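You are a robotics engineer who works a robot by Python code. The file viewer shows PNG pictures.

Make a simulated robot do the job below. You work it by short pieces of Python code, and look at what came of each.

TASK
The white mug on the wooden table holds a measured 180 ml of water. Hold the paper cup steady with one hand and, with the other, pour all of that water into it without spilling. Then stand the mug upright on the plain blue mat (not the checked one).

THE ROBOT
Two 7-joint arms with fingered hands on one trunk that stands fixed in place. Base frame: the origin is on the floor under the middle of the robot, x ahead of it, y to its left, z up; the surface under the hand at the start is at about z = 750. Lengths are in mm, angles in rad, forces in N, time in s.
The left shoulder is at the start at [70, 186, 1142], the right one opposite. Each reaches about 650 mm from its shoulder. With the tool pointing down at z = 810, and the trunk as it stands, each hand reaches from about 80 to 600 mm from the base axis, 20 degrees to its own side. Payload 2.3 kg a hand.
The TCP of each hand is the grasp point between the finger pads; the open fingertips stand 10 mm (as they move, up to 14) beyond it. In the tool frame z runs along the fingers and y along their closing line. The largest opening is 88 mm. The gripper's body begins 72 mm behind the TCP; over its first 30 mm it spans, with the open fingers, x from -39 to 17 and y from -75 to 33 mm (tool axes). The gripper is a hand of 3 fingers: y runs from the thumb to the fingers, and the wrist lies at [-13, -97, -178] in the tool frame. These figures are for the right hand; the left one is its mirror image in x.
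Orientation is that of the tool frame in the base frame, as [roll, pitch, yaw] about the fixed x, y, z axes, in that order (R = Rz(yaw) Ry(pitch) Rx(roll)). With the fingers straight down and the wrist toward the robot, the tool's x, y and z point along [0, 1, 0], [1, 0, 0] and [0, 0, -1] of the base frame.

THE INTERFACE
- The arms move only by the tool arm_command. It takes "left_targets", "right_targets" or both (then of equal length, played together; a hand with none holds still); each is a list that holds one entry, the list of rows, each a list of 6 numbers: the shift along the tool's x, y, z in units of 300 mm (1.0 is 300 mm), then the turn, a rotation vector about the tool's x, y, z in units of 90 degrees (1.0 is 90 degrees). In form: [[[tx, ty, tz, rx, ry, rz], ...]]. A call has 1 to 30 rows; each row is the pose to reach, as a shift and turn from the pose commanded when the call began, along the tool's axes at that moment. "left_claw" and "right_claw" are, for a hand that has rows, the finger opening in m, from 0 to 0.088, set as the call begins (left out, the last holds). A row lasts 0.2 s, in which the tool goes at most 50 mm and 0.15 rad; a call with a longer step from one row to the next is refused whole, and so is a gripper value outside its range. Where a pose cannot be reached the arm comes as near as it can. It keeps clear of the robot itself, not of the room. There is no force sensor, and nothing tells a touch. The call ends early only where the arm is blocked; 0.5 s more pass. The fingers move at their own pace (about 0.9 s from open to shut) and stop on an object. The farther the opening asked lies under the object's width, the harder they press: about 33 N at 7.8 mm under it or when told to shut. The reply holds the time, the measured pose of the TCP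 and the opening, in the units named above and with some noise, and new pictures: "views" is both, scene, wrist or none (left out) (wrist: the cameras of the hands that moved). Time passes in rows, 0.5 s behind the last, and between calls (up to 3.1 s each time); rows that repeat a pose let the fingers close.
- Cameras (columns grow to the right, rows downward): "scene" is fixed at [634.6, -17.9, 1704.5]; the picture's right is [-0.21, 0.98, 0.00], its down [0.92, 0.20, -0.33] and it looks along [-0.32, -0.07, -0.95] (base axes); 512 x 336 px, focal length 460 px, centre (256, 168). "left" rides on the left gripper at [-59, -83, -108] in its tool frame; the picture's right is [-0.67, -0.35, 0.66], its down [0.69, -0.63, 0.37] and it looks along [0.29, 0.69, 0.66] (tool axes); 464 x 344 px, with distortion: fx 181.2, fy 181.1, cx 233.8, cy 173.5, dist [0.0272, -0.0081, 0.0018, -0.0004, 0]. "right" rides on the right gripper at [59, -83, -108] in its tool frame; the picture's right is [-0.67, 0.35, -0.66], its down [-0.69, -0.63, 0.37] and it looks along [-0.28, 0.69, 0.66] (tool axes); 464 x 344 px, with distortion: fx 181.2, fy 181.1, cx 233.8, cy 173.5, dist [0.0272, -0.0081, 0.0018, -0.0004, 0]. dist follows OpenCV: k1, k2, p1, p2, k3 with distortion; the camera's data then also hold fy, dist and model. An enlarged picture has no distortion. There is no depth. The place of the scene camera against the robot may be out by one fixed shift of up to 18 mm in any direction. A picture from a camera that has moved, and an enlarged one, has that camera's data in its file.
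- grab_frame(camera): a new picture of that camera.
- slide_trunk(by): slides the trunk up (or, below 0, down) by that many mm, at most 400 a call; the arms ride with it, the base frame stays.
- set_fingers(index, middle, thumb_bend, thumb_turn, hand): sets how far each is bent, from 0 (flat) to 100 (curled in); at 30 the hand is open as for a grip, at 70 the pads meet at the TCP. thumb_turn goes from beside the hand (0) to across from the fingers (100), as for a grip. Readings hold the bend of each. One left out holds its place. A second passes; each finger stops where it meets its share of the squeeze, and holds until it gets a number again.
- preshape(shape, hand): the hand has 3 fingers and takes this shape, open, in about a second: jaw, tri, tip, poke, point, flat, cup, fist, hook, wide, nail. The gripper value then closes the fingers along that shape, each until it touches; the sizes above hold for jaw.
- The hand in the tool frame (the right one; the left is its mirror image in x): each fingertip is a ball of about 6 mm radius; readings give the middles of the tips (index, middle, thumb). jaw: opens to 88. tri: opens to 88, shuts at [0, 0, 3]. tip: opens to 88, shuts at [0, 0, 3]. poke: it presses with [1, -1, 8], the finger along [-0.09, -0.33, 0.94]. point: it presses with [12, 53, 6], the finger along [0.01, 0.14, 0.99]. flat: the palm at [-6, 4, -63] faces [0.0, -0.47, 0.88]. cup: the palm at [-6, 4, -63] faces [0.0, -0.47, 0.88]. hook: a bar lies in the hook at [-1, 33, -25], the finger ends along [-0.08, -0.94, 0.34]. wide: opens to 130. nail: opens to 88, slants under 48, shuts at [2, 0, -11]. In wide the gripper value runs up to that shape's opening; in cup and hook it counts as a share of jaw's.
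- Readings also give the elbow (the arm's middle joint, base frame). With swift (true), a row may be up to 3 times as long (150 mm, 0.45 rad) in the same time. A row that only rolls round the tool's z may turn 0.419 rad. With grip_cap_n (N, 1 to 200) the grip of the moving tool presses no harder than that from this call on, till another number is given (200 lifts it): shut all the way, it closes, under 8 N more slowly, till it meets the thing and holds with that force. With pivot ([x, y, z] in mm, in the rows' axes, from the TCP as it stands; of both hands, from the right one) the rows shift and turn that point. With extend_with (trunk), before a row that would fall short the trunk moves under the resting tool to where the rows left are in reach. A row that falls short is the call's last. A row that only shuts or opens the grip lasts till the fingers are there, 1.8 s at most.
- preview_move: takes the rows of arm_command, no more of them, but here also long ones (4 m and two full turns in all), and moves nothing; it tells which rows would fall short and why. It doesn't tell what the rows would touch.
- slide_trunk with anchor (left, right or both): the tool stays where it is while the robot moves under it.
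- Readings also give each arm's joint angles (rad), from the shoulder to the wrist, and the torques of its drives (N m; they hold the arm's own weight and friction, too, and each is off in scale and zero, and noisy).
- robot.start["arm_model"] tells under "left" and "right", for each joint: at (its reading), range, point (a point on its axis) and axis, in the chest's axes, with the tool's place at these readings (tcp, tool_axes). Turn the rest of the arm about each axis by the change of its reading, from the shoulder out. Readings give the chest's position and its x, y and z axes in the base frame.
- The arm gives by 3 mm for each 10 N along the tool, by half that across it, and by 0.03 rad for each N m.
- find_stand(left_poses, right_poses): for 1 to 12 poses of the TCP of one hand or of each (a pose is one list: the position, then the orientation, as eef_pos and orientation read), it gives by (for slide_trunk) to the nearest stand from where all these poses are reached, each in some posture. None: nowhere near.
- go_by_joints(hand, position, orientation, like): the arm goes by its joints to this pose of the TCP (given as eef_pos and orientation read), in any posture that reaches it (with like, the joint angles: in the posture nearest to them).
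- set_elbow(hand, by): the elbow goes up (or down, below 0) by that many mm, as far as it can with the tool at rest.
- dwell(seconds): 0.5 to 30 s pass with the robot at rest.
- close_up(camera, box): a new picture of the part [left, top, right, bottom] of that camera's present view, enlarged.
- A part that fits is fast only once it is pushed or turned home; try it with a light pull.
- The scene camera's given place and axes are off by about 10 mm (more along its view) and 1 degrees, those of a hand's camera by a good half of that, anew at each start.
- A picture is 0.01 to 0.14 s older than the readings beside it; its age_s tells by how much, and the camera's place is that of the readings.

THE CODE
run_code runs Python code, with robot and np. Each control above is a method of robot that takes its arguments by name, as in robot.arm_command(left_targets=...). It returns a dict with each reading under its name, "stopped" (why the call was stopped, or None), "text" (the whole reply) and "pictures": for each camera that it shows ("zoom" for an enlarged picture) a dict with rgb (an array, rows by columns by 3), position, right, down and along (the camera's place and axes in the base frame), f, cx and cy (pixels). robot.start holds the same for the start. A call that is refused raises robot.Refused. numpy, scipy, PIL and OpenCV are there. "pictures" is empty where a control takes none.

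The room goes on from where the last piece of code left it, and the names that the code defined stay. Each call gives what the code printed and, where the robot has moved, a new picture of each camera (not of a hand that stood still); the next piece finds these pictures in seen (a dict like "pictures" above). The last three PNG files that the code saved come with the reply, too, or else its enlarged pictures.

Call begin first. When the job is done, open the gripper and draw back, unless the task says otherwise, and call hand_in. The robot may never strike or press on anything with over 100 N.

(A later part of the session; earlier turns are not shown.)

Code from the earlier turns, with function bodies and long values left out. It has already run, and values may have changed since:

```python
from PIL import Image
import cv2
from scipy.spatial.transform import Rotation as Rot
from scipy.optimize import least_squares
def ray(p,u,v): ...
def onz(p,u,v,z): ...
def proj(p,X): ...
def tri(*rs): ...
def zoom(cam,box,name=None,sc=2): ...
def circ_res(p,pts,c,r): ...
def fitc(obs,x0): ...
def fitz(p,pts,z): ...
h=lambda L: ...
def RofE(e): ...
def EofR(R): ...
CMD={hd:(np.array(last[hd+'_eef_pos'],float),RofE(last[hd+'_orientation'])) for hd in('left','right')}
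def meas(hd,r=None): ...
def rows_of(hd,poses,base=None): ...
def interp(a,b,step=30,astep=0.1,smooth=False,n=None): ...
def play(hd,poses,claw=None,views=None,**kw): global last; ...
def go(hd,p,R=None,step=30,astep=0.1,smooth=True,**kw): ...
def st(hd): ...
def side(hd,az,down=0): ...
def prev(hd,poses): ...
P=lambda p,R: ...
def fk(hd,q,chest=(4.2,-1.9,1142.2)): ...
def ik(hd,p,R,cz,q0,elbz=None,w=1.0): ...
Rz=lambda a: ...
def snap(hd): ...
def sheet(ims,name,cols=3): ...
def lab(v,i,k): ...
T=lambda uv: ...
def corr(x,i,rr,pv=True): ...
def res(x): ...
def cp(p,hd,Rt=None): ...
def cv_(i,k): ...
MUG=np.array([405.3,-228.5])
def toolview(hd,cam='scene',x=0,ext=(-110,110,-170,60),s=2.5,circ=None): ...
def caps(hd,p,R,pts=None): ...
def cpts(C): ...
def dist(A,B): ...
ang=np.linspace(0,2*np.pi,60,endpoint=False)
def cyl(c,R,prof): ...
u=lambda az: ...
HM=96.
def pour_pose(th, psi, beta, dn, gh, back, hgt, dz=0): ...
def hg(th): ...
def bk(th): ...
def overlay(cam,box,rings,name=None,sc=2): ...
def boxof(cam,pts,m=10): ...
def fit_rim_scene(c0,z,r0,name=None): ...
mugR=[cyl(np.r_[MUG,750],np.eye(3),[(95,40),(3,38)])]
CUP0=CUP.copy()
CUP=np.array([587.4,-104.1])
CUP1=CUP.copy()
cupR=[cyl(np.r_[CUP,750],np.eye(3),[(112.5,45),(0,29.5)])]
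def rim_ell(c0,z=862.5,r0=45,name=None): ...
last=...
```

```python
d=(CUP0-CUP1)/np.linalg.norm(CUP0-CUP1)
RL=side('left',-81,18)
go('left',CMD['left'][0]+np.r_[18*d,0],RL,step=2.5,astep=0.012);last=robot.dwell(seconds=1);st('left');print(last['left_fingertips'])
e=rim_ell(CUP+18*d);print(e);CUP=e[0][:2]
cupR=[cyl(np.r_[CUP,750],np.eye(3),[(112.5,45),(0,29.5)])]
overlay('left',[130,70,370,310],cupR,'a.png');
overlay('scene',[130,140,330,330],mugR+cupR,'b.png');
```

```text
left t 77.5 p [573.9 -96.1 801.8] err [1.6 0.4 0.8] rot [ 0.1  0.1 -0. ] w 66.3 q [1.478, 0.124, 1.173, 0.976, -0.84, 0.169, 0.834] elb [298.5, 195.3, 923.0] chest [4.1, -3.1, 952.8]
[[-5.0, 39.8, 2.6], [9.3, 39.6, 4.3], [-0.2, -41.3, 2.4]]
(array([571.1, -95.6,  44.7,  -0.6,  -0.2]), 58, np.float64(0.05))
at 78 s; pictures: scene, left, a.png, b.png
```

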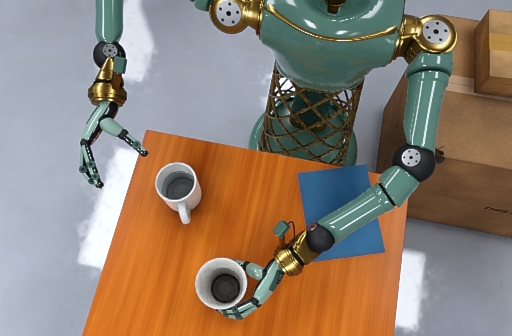

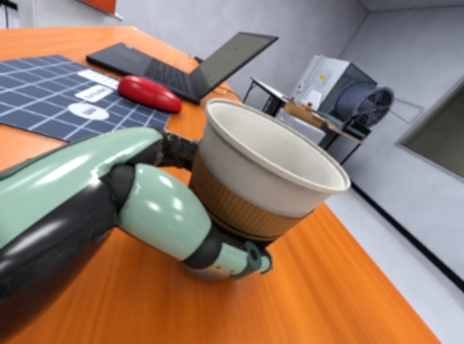

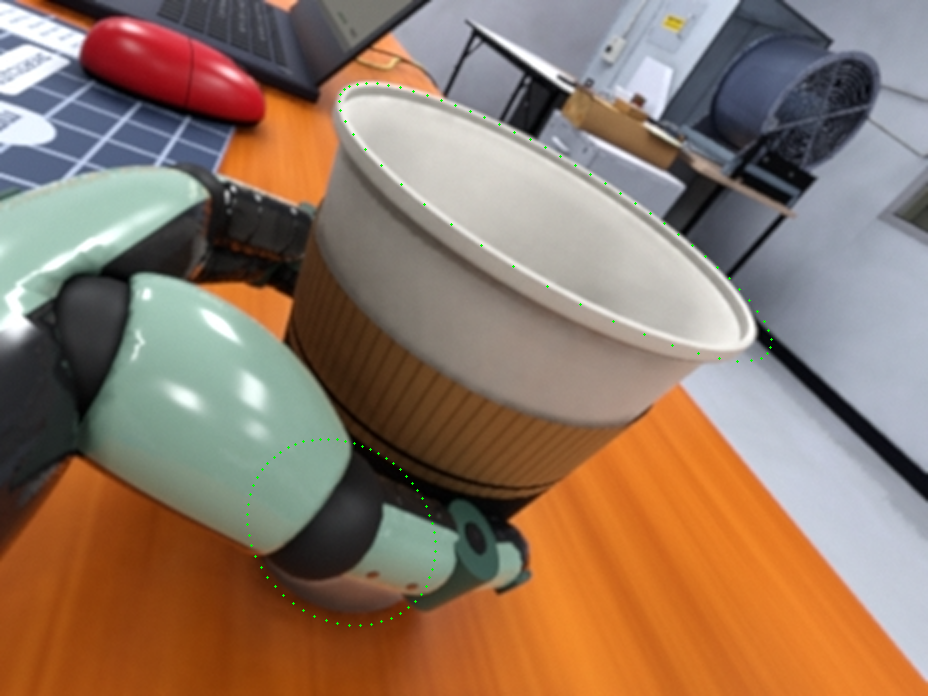

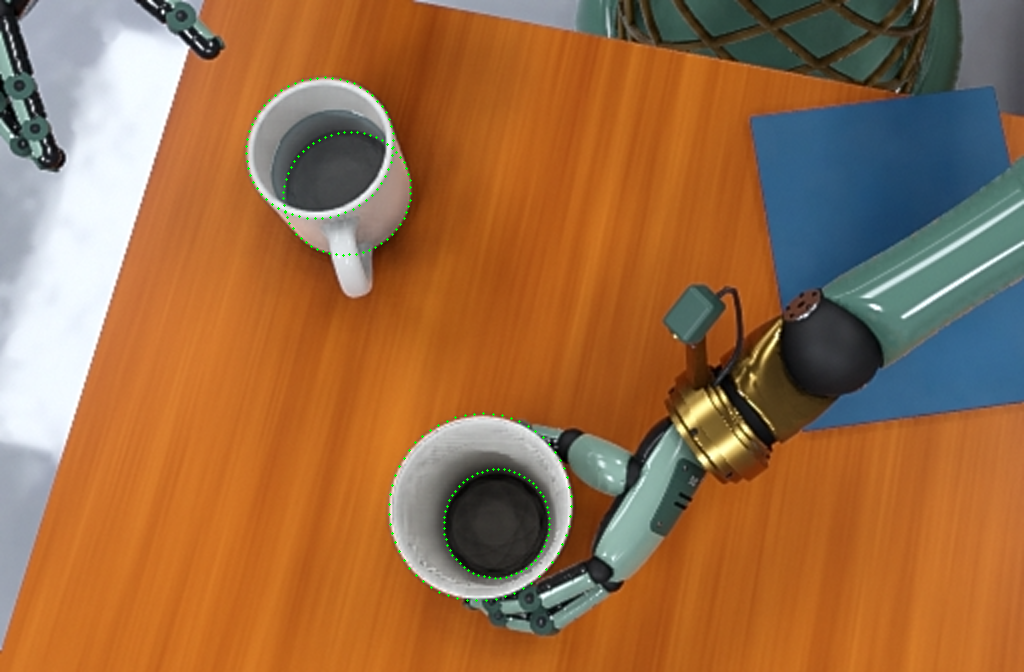

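```python
CUP=np.array([571.8,-95.8]);cz=952.8
cupP=cyl(np.r_[CUP,750],np.eye(3),[(z,29.5+15.5*z/112.5) for z in np.linspace(0,112.5,12)])
pL,RLm=meas('left');A=cpts(caps('left',pL,RLm,fk('left',last['left_joint angles'],last['chest position'])[2]))
BETA=42
def ps(th): return np.interp(th,[0,50,120],[96,106,108])
q=np.array([1.8,1.0,0.8,1.5,-0.4,0.4,0.2])
for th in(0,15,30,45,55,65,75,95,115):
    p,R,b,Q=pour_pose(th,ps(th),BETA,15,46,bk(th),hg(th));q,e,pts=ik('right',p,R,cz,q,elbz=cz+30)
    B=cpts(caps('right',p,R,pts));M=cyl(b,Q,[(z,40) for z in np.linspace(0,HM,25)])
    print('  ',th,p.round(),q.round(2),round(e,1),'wr',pts[5].round(),round(np.linalg.norm(pts[5]-pts[1])),'LR',dist(A,B),'cupR',dist(cupP,B)[::2],'cupM',dist(cupP,M)[0],'LM',dist(A,M)[:2])
dry=[(lambda x:(x[0]+[0,0,20],x[1]))(pour_pose(th,ps(th),BETA,15,46,bk(th),hg(th))) for th in np.arange(0,116,5)]
prev('right',dry);
```

```text
0 [ 582. -193.  882.] [ 1.86  0.94  0.99  1.56 -0.27  0.28  0.36] 0.0 wr [ 401. -278.  916.] 345 LR (79, 0, 0) cupR (24, 0) cupM 13 LM (62, 0)
   15 [ 587. -192.  887.] [ 1.85  0.93  1.09  1.52  0.21  0.25 -0.39] 0.0 wr [ 409. -275.  936.] 351 LR (77, 0, 0) cupR (22, 0) cupM 17 LM (72, 1)
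   30 [ 591. -187.  893.] [ 1.82  0.91  1.21  1.5   0.58  0.31 -1.05] 0.0 wr [ 414. -265.  955.] 353 LR (77, 0, 0) cupR (21, 0) cupM 17 LM (79, 1)
   45 [ 593. -175.  890.] [ 1.8   0.87  1.26  1.52  0.56  0.4  -1.3 ] 0.0 wr [ 416. -246.  960.] 351 LR (68, 0, 0) cupR (13, 0) cupM 6 LM (72, 1)
   55 [ 594. -173.  893.] [ 1.79  0.85  1.3   1.53  0.54  0.47 -1.46] 0.0 wr [ 415. -235.  966.] 349 LR (70, 0, 0) cupR (15, 0) cupM 6 LM (73, 1)
   65 [ 594. -171.  898.] [ 1.78  0.84  1.34  1.57  0.49  0.56 -1.59] 0.0 wr [ 412. -222.  971.] 344 LR (74, 0, 0) cupR (18, 0) cupM 7 LM (73, 1)
   75 [ 593. -167.  904.] [ 1.77  0.81  1.38  1.61  0.44  0.66 -1.72] 0.0 wr [ 407. -206.  976.] 339 LR (69, 6, 6) cupR (20, 0) cupM 8 LM (72, 1)
   95 [ 590. -153.  919.] [ 1.75  0.75  1.43  1.67  0.32  0.84 -1.96] 0.0 wr [ 397. -172.  981.] 329 LR (49, 6, 6) cupR (25, 0) cupM 15 LM (69, 1)
   115 [ 584. -132.  932.] [ 1.74  0.66  1.44  1.73  0.18  1.01 -2.19] 0.0 wr [ 386. -135.  977.] 321 LR (32, 6, 6) cupR (32, 0) cupM 26 LM (68, 1)
every row is in reach
right fingertips at the last pose, as now bent (base frame): [[615.0, -108.0, 975.0], [615.0, -119.0, 984.0], [558.0, -157.0, 924.0]]
at 78 s; pictures: scene
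```

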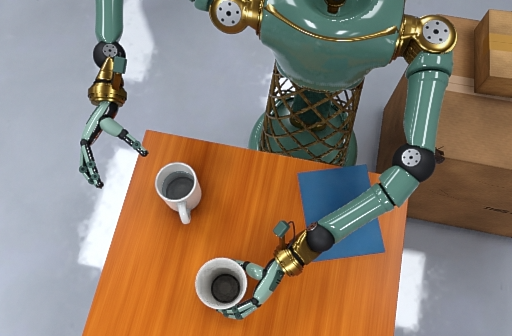

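```python
go('right',*dry[0],step=25);st('right')
for i in range(1,len(dry),4):
    if not play('right',dry[i:i+4]): break
    st('right');print('   L',last['left_eef_pos'],last['left_grip_width'])
```

```text
right t 80.5 p [ 581.9 -195.3  904.3] err [-0.1 -2.   1.8] rot [-0.2 -0.  -0.3] w 78.3 q [1.159, 0.986, 2.112, 1.614, 0.747, 0.483, -1.129] elb [206.9, -366.2, 906.1] chest [5.8, -1.2, 951.0]
right t 81.8 p [ 588.4 -191.5  910.1] err [-0.1 -1.   1.6] rot [-0.  -0.4 -0.3] w 78.3 q [1.367, 0.965, 1.929, 1.56, 0.838, 0.529, -1.471] elb [216.4, -363.0, 928.2] chest [5.9, -1.1, 951.0]
   L [573.6, -96.3, 800.9] 66.3
right t 83.0 p [ 594.5 -181.1  911.7] err [ 1.8 -1.6  0.7] rot [-0.3 -0.2 -0. ] w 78.3 q [1.508, 0.911, 1.801, 1.536, 0.822, 0.578, -1.737] elb [227.7, -352.4, 947.7] chest [6.1, -0.9, 951.0]
   L [573.7, -96.2, 800.8] 66.3
right t 84.2 p [ 595.5 -172.4  917.5] err [1.3 0.1 2.1] rot [-0.2  0.  -0. ] w 78.3 q [1.592, 0.866, 1.733, 1.571, 0.691, 0.67, -1.904] elb [232.7, -343.1, 953.2] chest [7.0, -2.2, 948.6]
   L [573.6, -96.0, 801.1] 66.3
right t 85.6 p [ 594.6 -164.2  928.6] err [2.  0.2 1.4] rot [-0.1 -0.1 -0.1] w 78.3 q [1.681, 0.813, 1.642, 1.641, 0.52, 0.796, -2.011] elb [244.5, -337.1, 970.8] chest [7.1, -2.3, 948.6]
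   L [573.6, -96.4, 800.9] 66.3
right t 86.8 p [ 589.2 -148.9  944.1] err [ 0.8 -0.3  1.5] rot [-0.1  0.1  0.1] w 78.3 q [1.752, 0.735, 1.569, 1.702, 0.387, 0.934, -2.166] elb [251.9, -320.3, 979.9] chest [6.8, -1.1, 947.7]
   L [573.6, -96.0, 801.0] 66.3
right t 87.8 p [ 584.3 -131.3  954.9] err [0.7 1.1 2.8] rot [-0.3 -0.1 -0.1] w 78.3 q [1.81, 0.66, 1.48, 1.737, 0.278, 1.026, -2.264] elb [260.9, -305.5, 990.0] chest [6.8, -1.0, 947.7]
   L [573.6, -96.1, 800.9] 66.3
at 88 s; pictures: scene, right
```

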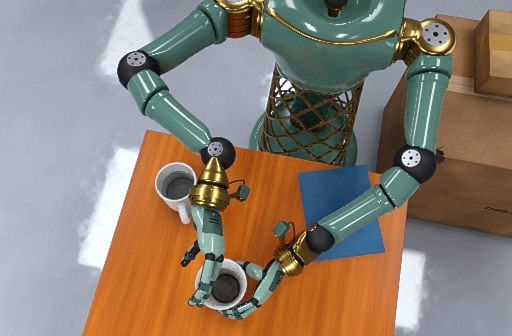

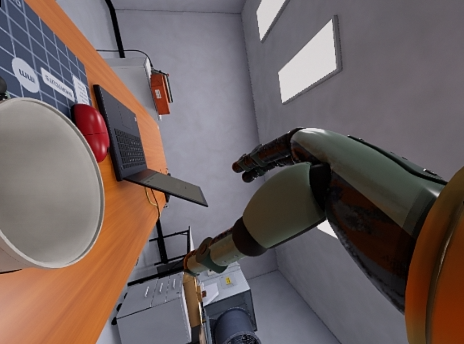

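```python
ok=play('right',dry[::-1][1:])
RP=side('right',50,15);pre=np.r_[MUG,796]-90*u(50)
a=(np.r_[pre[:2]+[20,0],925],RP)
path=interp(CMD['right'],(CMD['right'][0]+[0,-15,23],RP),smooth=True);path+=interp(path[-1],a,smooth=True);path+=interp(a,(pre,RP),step=20,smooth=True)
r=prev('right',path[::2]+[path[-1],(np.r_[MUG,796],RP)])
if ok and 'every row' in r['text']:
    play('right',path,claw=0.13);last=robot.dwell(seconds=1);st('right');print(last['right_fingertips'],last['left_eef_pos'])
    print(rim_ell(MUG,845,40),rim_ell(CUP))
    overlay('right',boxof('right',mugR[0]),mugR,'a.png');
```

```text
every row is in reach
right fingertips at the last pose, as now bent (base frame): [[444.0, -254.0, 801.0], [441.0, -258.0, 788.0], [372.0, -198.0, 796.0]]
right t 99.0 p [ 347.6 -296.6  796.2] err [0.2 0.8 0.2] rot [-0.  -0.  -0.1] w 129.6 q [1.841, 2.215, 0.86, 2.262, 0.48, -0.068, -1.103] elb [-44.8, -379.3, 896.9] chest [3.2, -3.0, 945.0]
[[4.5, 70.6, -12.8], [-9.8, 70.7, -10.6], [0.6, -70.5, -12.7]] [570.9, -96.2, 800.8]
(array([ 406.2, -227.8,   40.7,    0.1,    0.4]), 50, np.float64(0.1)) (array([570.5, -96.3,  44.7,  -0.5,  -0.2]), 57, np.float64(0.08))
at 99 s; pictures: scene, right, a.png
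```

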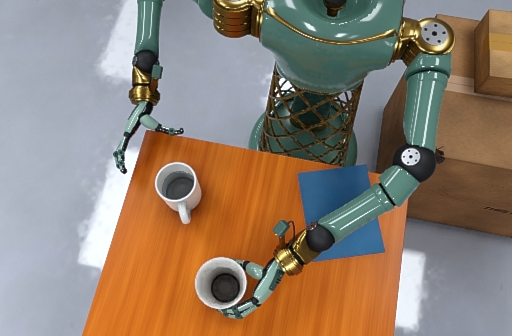

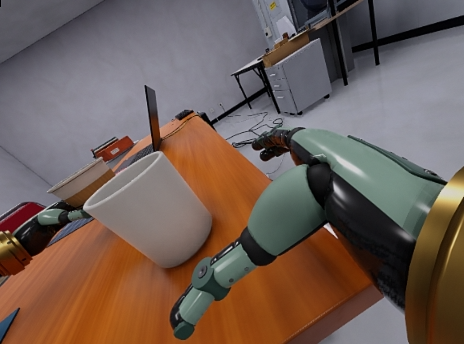

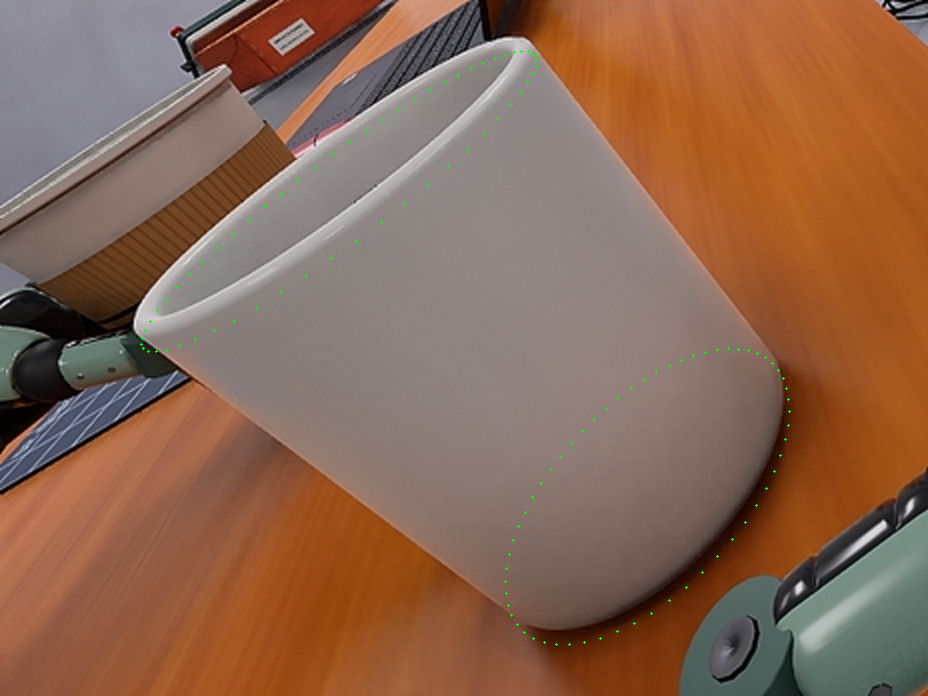

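```python
MUG=np.array([405.6,-228.2]);HM=97.5
go('right',np.r_[MUG,797]+1*u(50),RP,step=14);play('right',[CMD['right']]*3,claw=0.098);st('right');print(last['right_fingertips'])
print(rim_ell(MUG,847,40))
Image.fromarray(toolview('right',circ=(0,-1,40),s=3)).save('a.png')
tq0=[robot.dwell(seconds=0.5)['right_joint torques'] for i in range(2)];print(tq0)
```

```text
right t 103.8 p [ 406.5 -228.1  798. ] err [ 0.3 -0.7  1. ] rot [-0.  -0.  -0.1] w 100.5 q [2.578, 2.215, 0.29, 2.342, 0.298, 0.41, -1.084] elb [16.6, -374.8, 821.8] chest [3.2, -2.0, 942.8]
[[5.2, 53.4, -0.9], [-9.2, 55.1, 0.0], [0.3, -55.4, -1.9]]
(array([ 408.5, -225.4,   41.9,   -0.1,    1.9]), 41, np.float64(0.56))
[[1.52, -3.3, 2.6, 1.83, -0.19, -0.48, -0.09], [1.55, -3.23, 2.54, 1.82, -0.19, -0.49, -0.09]]
at 105 s; pictures: scene, right, a.png
```

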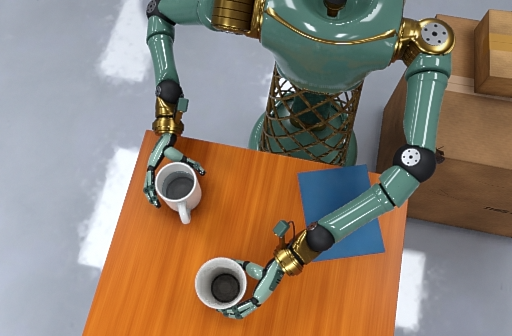

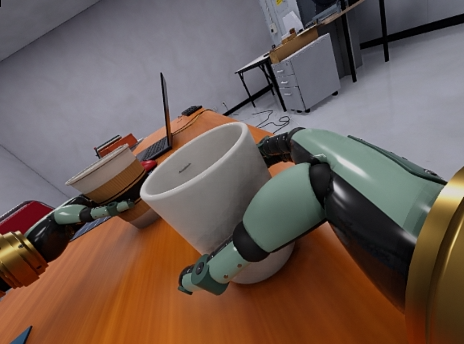

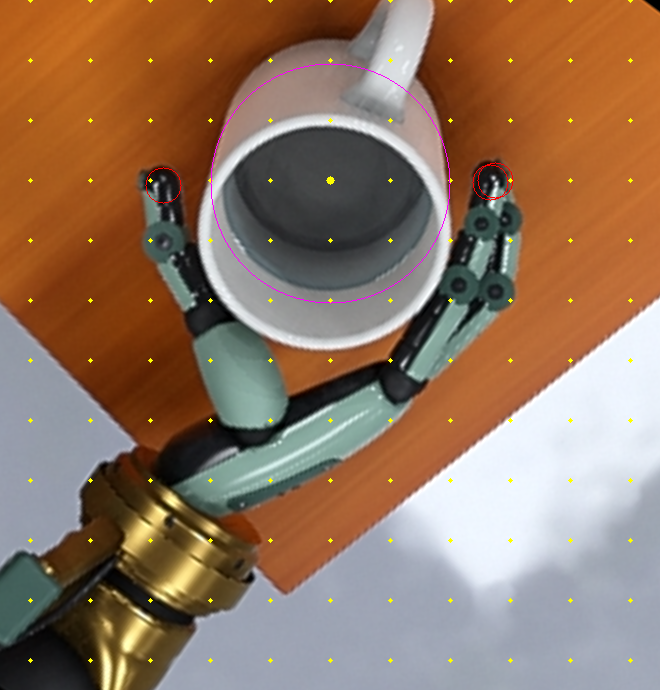

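```python
play('right',[CMD['right']]*7,claw=0.0);st('right');print(last['right_fingertips'],last['right_bend'])
last=robot.dwell(seconds=1.5);print(last['right_grip_width'],last['right_fingertips'],last['right_bend'],last['left_grip_width'],last['right_joint torques'])
Image.fromarray(toolview('right',circ=(0,-1,40),s=3)).save('a.png')
G0,_=overlay('right',[125,105,325,300],mugR,'b.png');PG=meas('right')
```

```text
right t 107.2 p [ 406.9 -227.5  798.5] err [ 0.7 -0.1  1.5] rot [ 0.1 -0.3 -0.3] w 77.4 q [2.58, 2.22, 0.29, 2.342, 0.295, 0.41, -1.086] elb [18.9, -371.0, 819.1] chest [3.6, -2.4, 943.7]
[[4.9, 44.8, 4.2], [-8.8, 42.4, 4.0], [-0.3, -41.3, 2.9]] [34.0, 38.0, 35.0, 98.0]
77.4 [[4.9, 44.8, 4.2], [-8.8, 42.4, 4.0], [-0.3, -41.3, 2.9]] [34.0, 38.0, 35.0, 98.0] 66.3 [0.89, -3.34, 1.53, 2.37, 0.02, -0.56, -0.16]
at 109 s; pictures: scene, right, a.png, b.png
```

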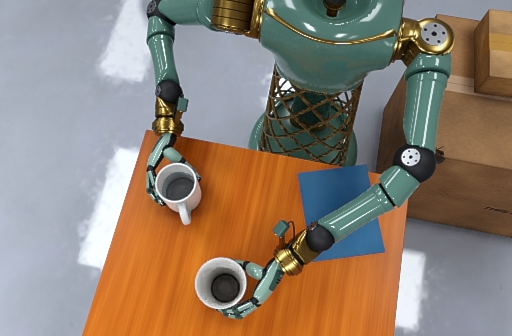

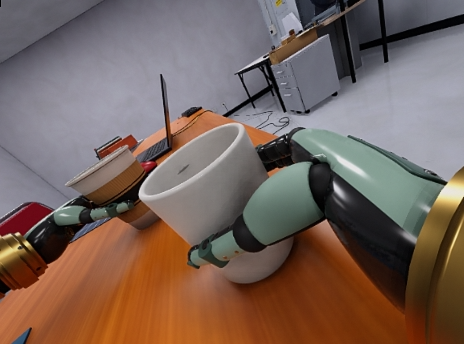

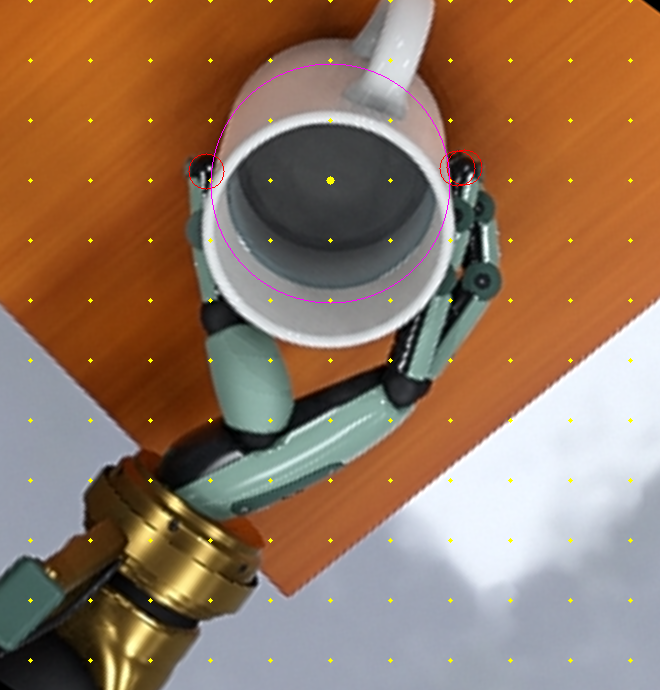

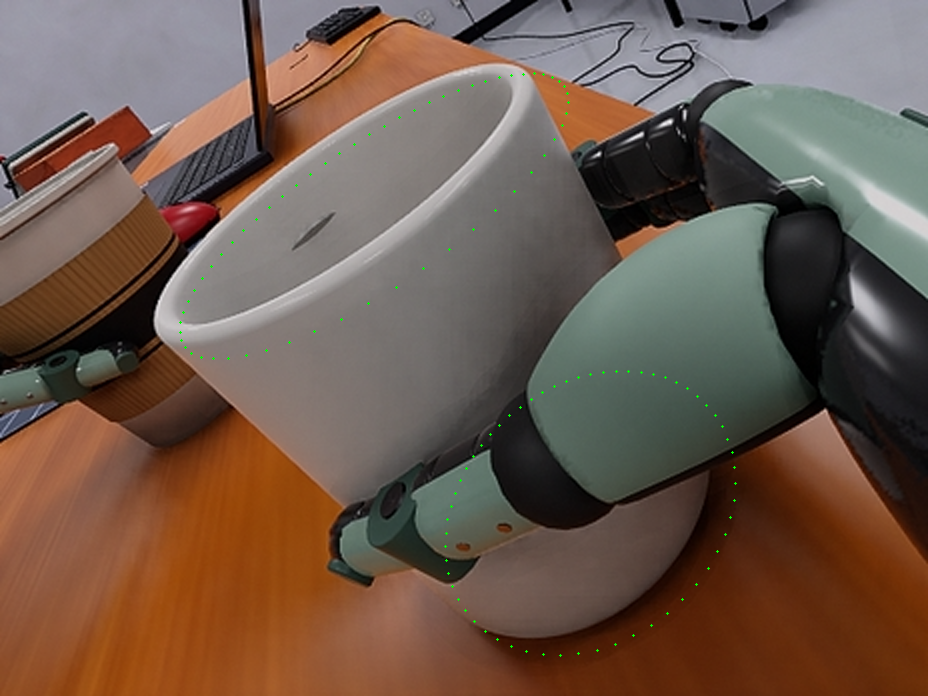

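```python
go('right',CMD['right'][0]+[0,0,20],step=4);last=robot.dwell(seconds=1.5);st('right');print(last['right_fingertips'],last['right_joint torques'])
G1,_=overlay('right',[125,105,325,300],[],'a.png')
def cmp(a,b,name):
    g=lambda z:cv2.cvtColor(z['rgb'],cv2.COLOR_RGB2GRAY)
    im=np.dstack([g(a),g(b),g(b)]);Image.fromarray(cv2.resize(im,None,fx=2,fy=2,interpolation=cv2.INTER_CUBIC)).save(name)
cmp(G0,G1,'b.png')
```

```text
right t 112.1 p [ 407.3 -229.5  818.3] err [ 1.1 -2.1  1.3] rot [ 0.   0.  -0.1] w 74.6 q [2.569, 2.176, 0.374, 2.396, 0.387, 0.478, -1.093] elb [21.4, -378.4, 826.3] chest [4.6, -2.9, 942.7]
[[3.6, 41.5, 3.7], [-9.7, 39.7, 4.1], [-1.3, -41.9, 3.0]] [3.1, -3.44, 3.99, 2.66, -0.32, -1.29, 0.05]
at 112 s; pictures: scene, right, a.png, b.png
```

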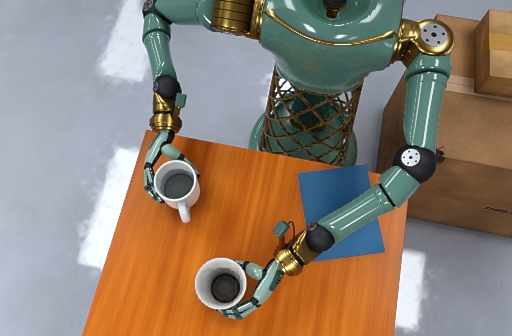

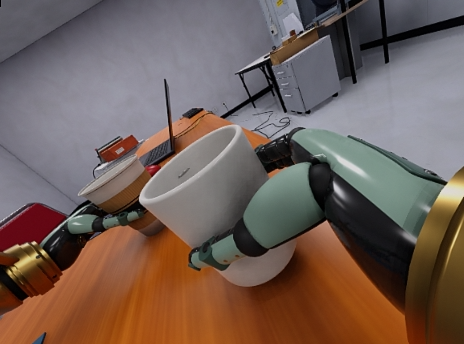

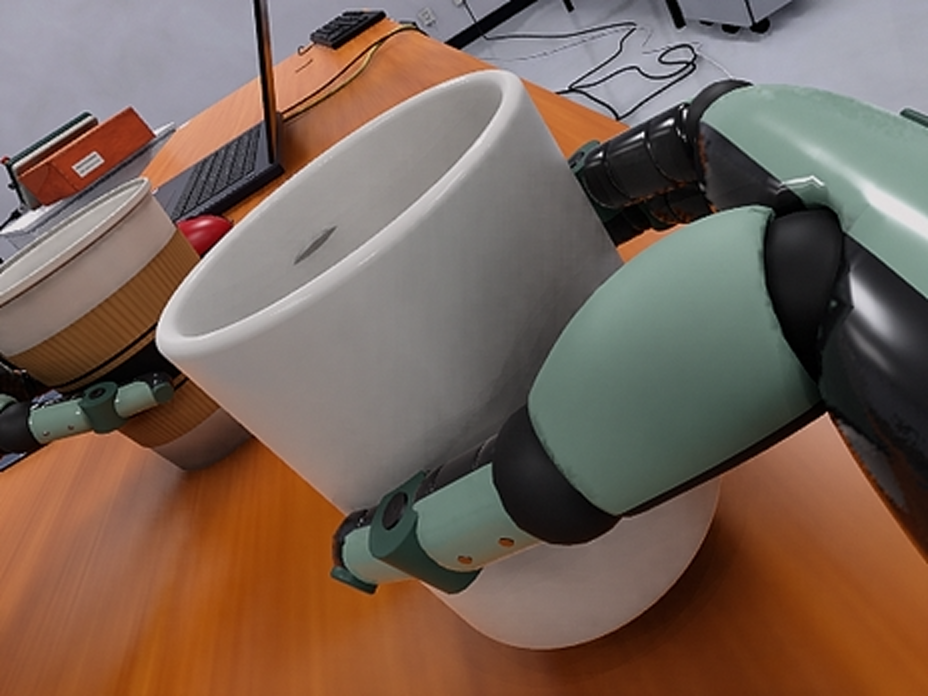

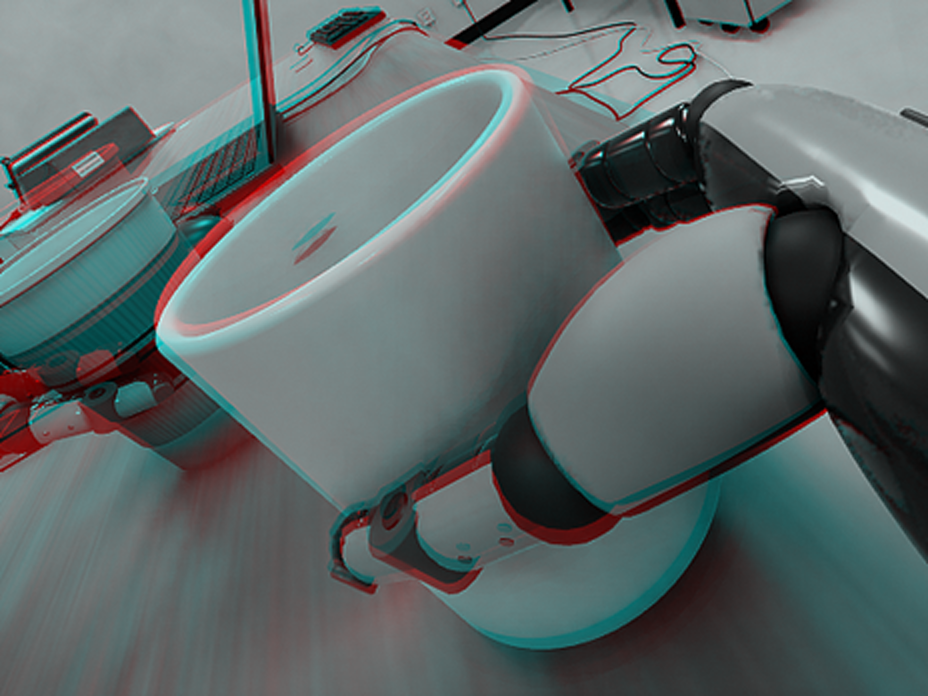

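```python
last=robot.dwell(seconds=8);print(last['right_grip_width'],last['right_fingertips'],last['right_bend'],last['left_grip_width'])
G2,_=overlay('right',[125,105,325,300],[]);cmp(G1,G2,'a.png')
def ringsM(b,Q): return [cyl(b,Q,[(HM-1,40),(3,37.5)])]
mb0=np.r_[MUG+2*u(50)[:2],769]
zs,_=overlay('scene',boxof('scene',ringsM(mb0,np.eye(3))[0],8),[],'b.png')
zl,_=overlay('left',boxof('left',ringsM(mb0,np.eye(3))[0],8),[],'c.png') if False else (None,None)
```

```text
76.4 [[3.7, 42.5, 4.5], [-10.2, 39.7, 3.7], [-1.3, -41.9, 3.0]] [35.0, 39.0, 36.0, 99.0] 66.3
at 120 s; pictures: scene, a.png, b.png
```

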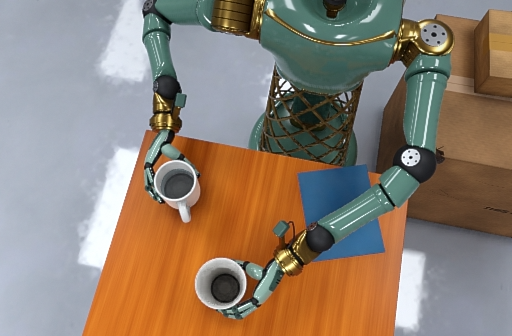

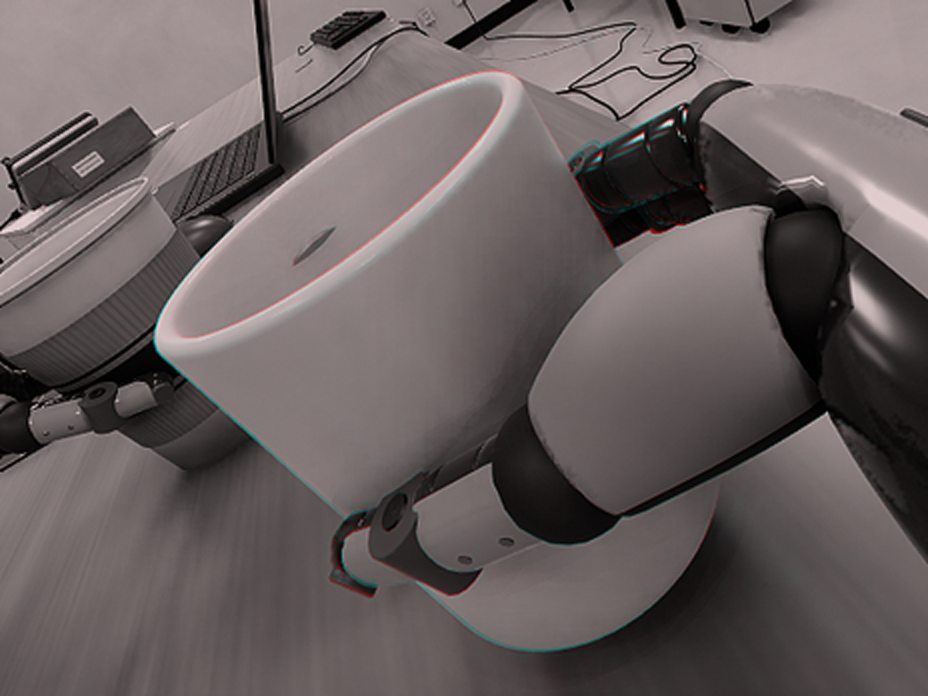

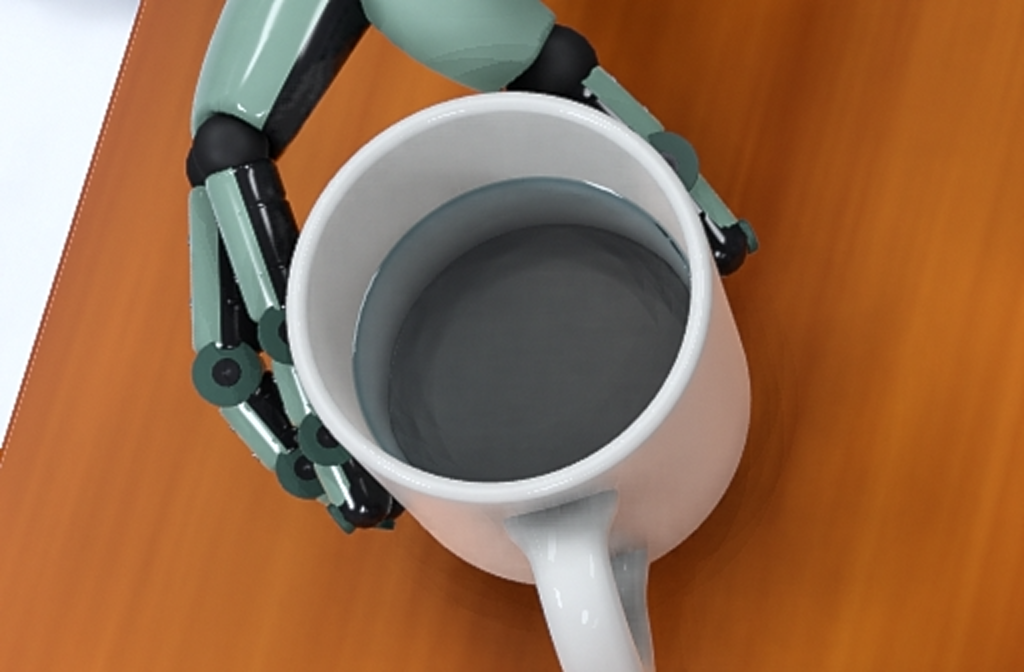

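```python
def sdf_solid(Pm,H):
    r=np.hypot(Pm[:,0],Pm[:,1]);z=Pm[:,2];rr=np.where(z>H/2,1.9,5.0)
    a=r-(40-rr);b=np.abs(z-H/2)-(H/2-rr)
    return np.hypot(np.maximum(a,0),np.maximum(b,0))+np.minimum(np.maximum(a,b),0)-rr
def ray_d(rr,b,Q,H,kind):
    o,d=rr;c=b+Q[:,2]*H/2;t0=(c-o)@d;ts=t0+np.arange(-70,70,0.25)
    Pm=(o+ts[:,None]*d-b)@Q
    if kind=='o': return sdf_solid(Pm,H).min()
    # inner edge of rim: ray passes inside the ring
    r=np.hypot(Pm[:,0],Pm[:,1]);dd=np.hypot(r-38.1,Pm[:,2]-(H-1.9));j=dd.argmin()
    s=1 if (r[j]-38.1)*-1+(Pm[j,2]-(H-1.9))*0.5>0 else -1
    return s*dd[j]-1.9
def fit_mug(obs,b0,Q0,H0=97.5,fixH=False):
    def f(x):
        Q=Rot.from_rotvec(Q0@np.r_[x[3:5],0]/100).as_matrix()@Q0;H=H0+x[5];b=b0+Q0[:,2]*H0/2+x[:3]-Q[:,2]*H/2
        f.out=(b,Q,H)
        return [ray_d(rr,b,Q,H,k) for rr,k in obs]+[x[5]*(10 if fixH else 0.3)]
    r=least_squares(f,np.zeros(6),loss='soft_l1',diff_step=None,x_scale=1.0);f(r.x);return (*f.out,r.fun.round(1))
obs=[(ray(G1,a/2,b/2),'o') for a,b in[(490,70),(520,82),(400,103),(300,168),(215,243),(157,335),(165,358),(250,434),(335,510),(560,150),(610,240),(450,608),(545,649),(640,618),(700,550),(719,490)]]
obs+=[(ray(G1,a/2,b/2),'i') for a,b in[(205,337),(300,288),(400,215),(480,135)]]
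obs+=[(ray(zs,a/2,b/2),'o') for a,b in[(510,91),(400,121),(320,195),(286,305),(330,430),(640,140),(735,320),(750,400),(720,500),(670,550),(470,560),(520,582)]]
obs+=[(ray(zs,a/2,b/2),'i') for a,b in[(480,482),(400,460),(600,450),(670,365)]]
b,Q,H,rs=fit_mug(obs,mb0,np.eye(3));print(b.round(1),Q[:,2].round(3),H,rs)
p,R=meas('right');print('base in tool',R.T@(b-p),'axis',R.T@Q[:,2],'rel base',b-p)
```

```text
[ 404.1 -230.2  774.2] [0.045 0.056 0.997] 92.59220421859294 [-0.4 -0.2  0.1  0.5  0.4 -0.3 -0.2 -0.3 -0.4 -0.4 -1.2 -1.3 -0.3  0.6  0.2 -0.8 -0.   0.1 -0.1 -0.2 -0.3 -0.8 -0.8 -0.5 -0.2 -0.7 -0.4 -0.3  0.3
 -0.  -2.5 -1.2  0.3  0.3  0.4  1.2 -1.5]
base in tool [-43.22632078  -1.96432429   8.91541859] axis [ 0.98202797 -0.00164934 -0.18872824] rel base [ -3.175981    -0.69227167 -44.060095  ]
at 120 s; pictures: none, as the robot has not moved
```

```python
RIM_T=R.T@(b+Q[:,2]*H-p);AX_T=R.T@Q[:,2];print(RIM_T,AX_T)
def mugframe_t(beta):
    f=np.array([0,0,1.])-AX_T*AX_T[2];f/=np.linalg.norm(f);l=np.cross(AX_T,f)
    x=np.cos(np.radians(beta))*f+np.sin(np.radians(beta))*l
    return np.stack([x,np.cross(AX_T,x),AX_T],1)
def mug_now(pose=None):
    p,R=pose or meas('right');Q=R@mugframe_t(BETA);return p+R@RIM_T-Q[:,2]*HM,Q
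def hg(th): return np.interp(th,[0,30,45,55,65,80,90,120],[72,56,38,29,23,17,14,13])
def bk(th): return np.interp(th,[0,30,45,55,90,120],[68,37,20,18,15,8])
def pp(th,dh=0,db=0):
    d=u(ps(th));Q=Rot.from_rotvec(np.cross([0,0,1],d)*np.radians(th)).as_matrix()@np.stack([d,np.cross([0,0,1],d),[0,0,1]],1)
    lip=np.r_[CUP,862.5+hg(th)+dh]-(bk(th)+db)*d
    R=Q@mugframe_t(BETA).T
    return lip-38*Q[:,0]-R@RIM_T,R
for th in(0,15,30,40,45,50,55,65,75,85,95,115):
    p_,R_=pp(th);b_,Q_=mug_now((p_,R_));M=cyl(b_,Q_,[(z,40) for z in np.linspace(0,HM,40)]);B=cpts(caps('right',p_,R_))
    print(th,p_.round(),'LR',dist(A,B),'cupR',dist(cupP,B)[::2],'cupM',dist(cupP,M)[0])
p0,R0=pp(0)
a=(np.r_[CMD['right'][0][:2]+[15,-8],p0[2]],Rz(-4)@R0);m=(np.array([530,-240,p0[2]]),R0)
path=interp(CMD['right'],a,step=12,smooth=True)+interp(a,m,step=14,smooth=True)+interp(m,(p0,R0),step=10,smooth=True)
r=prev('right',path[::3]+[pp(t) for t in range(0,121,10)])
if 'every row' in r['text']:
    play('right',path);last=robot.dwell(seconds=1);st('right');print(rim_ell(CUP))
    G3,_=overlay('right',[125,105,325,300],[]);cmp(G1,G3,'a.png')
    overlay('scene',[130,220,300,336],ringsM(*mug_now())+cupR,'b.png');
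```

```text
[47.70181349 -2.11703993 -8.55934487] [ 0.98202797 -0.00164934 -0.18872824]
0 [ 584. -203.  886.] LR (88, 0, 0) cupR (33, 0) cupM 21
15 [ 589. -198.  890.] LR (84, 0, 0) cupR (28, 0) cupM 22
30 [ 593. -189.  896.] LR (82, 0, 0) cupR (24, 0) cupM 19
40 [ 594. -180.  895.] LR (75, 0, 0) cupR (17, 0) cupM 12
45 [ 594. -175.  894.] LR (71, 0, 0) cupR (14, 0) cupM 8
50 [ 595. -174.  895.] LR (72, 0, 0) cupR (14, 0) cupM 7
55 [ 595. -173.  896.] LR (72, 0, 0) cupR (15, 0) cupM 7
65 [ 595. -170.  901.] LR (75, 0, 0) cupR (18, 0) cupM 7
75 [ 594. -166.  907.] LR (77, 6, 6) cupR (20, 0) cupM 9
85 [ 593. -160.  913.] LR (66, 6, 6) cupR (22, 0) cupM 11
95 [ 590. -151.  920.] LR (56, 6, 6) cupR (24, 0) cupM 15
115 [ 584. -130.  932.] LR (37, 6, 6) cupR (31, 0) cupM 25
every row is in reach
right fingertips at the last pose, as now bent (base frame): [[612.0, -99.0, 956.0], [612.0, -112.0, 962.0], [560.0, -149.0, 910.0]]
right t 129.1 p [ 584.3 -204.   886.6] err [ 0.1 -1.1  0.6] rot [ 0.2  0.1 -0. ] w 76.8 q [1.974, 0.956, 0.85, 1.585, -0.576, 0.307, 0.756] elb [210.1, -364.8, 985.1] chest [6.9, -2.5, 941.8]
(array([571.7, -96. ,  44.6,  -0.5,  -0.2]), 57, np.float64(0.06))
at 129 s; pictures: scene, right, a.png, b.png
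```

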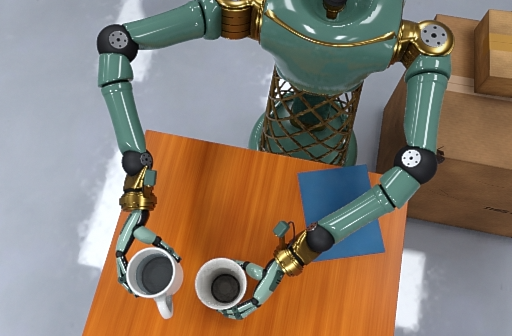

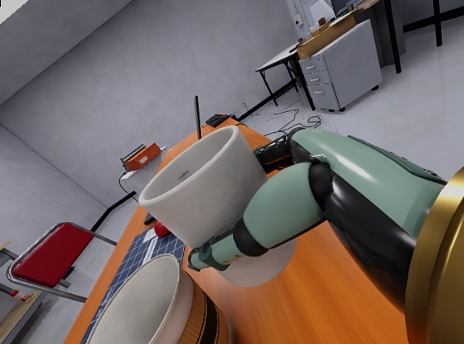

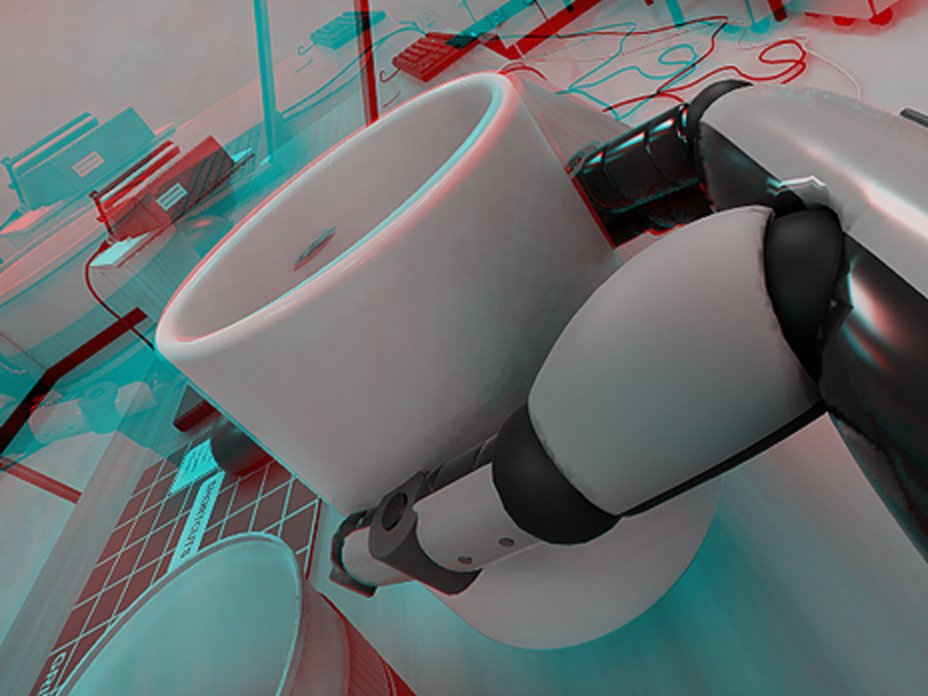

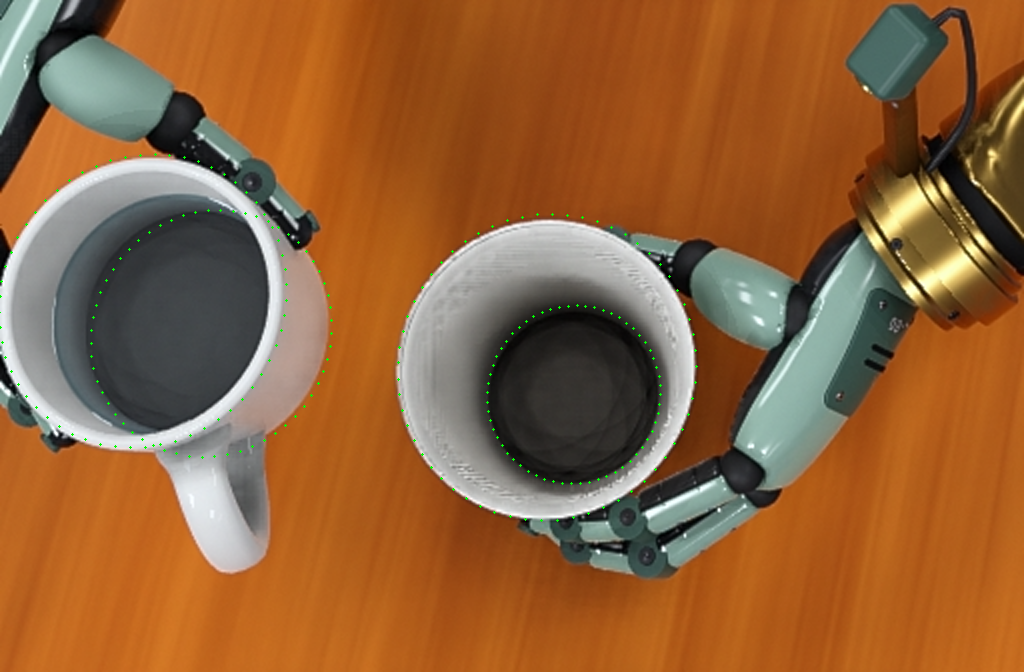

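```python
cupR=[cyl(np.r_[CUP,750],np.eye(3),[(112.5,45),(0,29.5)])]
TH=0
def tilt(to,rate,ease=True):
    global TH
    n=max(2,int(np.ceil(abs(to-TH)/rate/0.2)));t=np.arange(1,n+1)/n
    if ease: t=0.5*t+0.5*t*t*(3-2*t)
    ok=play('right',[pp(TH+(to-TH)*x) for x in t]);TH=to;return ok
def look(names=('a.png','b.png','c.png'),ov=True):
    rg=(ringsM(*mug_now())+[cupR[0][:60]]) if ov else []
    overlay('left',[200,30,440,250],rg,names[0]);overlay('scene',[140,225,280,330],rg,names[1])
    return overlay('right',[0,100,300,344],[],names[2])
tilt(22,8);st('right');tilt(42,6);last=robot.dwell(seconds=1);st('right');print(last['right_fingertips'],last['left_eef_pos'])
look();
```

```text
right t 132.4 p [ 591.4 -195.5  894.5] err [ 0.4 -1.2  1.8] rot [-0.2  0.1 -0.3] w 76.8 q [2.173, 0.805, 0.621, 1.529, -0.555, 0.258, 0.56] elb [221.1, -342.2, 1021.1] chest [7.0, -2.3, 941.8]
right t 137.2 p [ 595.6 -179.3  896.3] err [ 1.5 -1.   1.6] rot [ 0.   0.1 -0.1] w 76.7 q [2.283, 0.632, 0.45, 1.524, -0.555, 0.295, 0.414] elb [227.6, -310.9, 1050.4] chest [7.0, -2.0, 941.8]
[[4.8, 42.4, 4.2], [-10.2, 39.7, 3.7], [-1.7, -42.9, 3.1]] [573.1, -96.2, 801.7]
at 138 s; pictures: scene, right, a.png, b.png, c.png
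```

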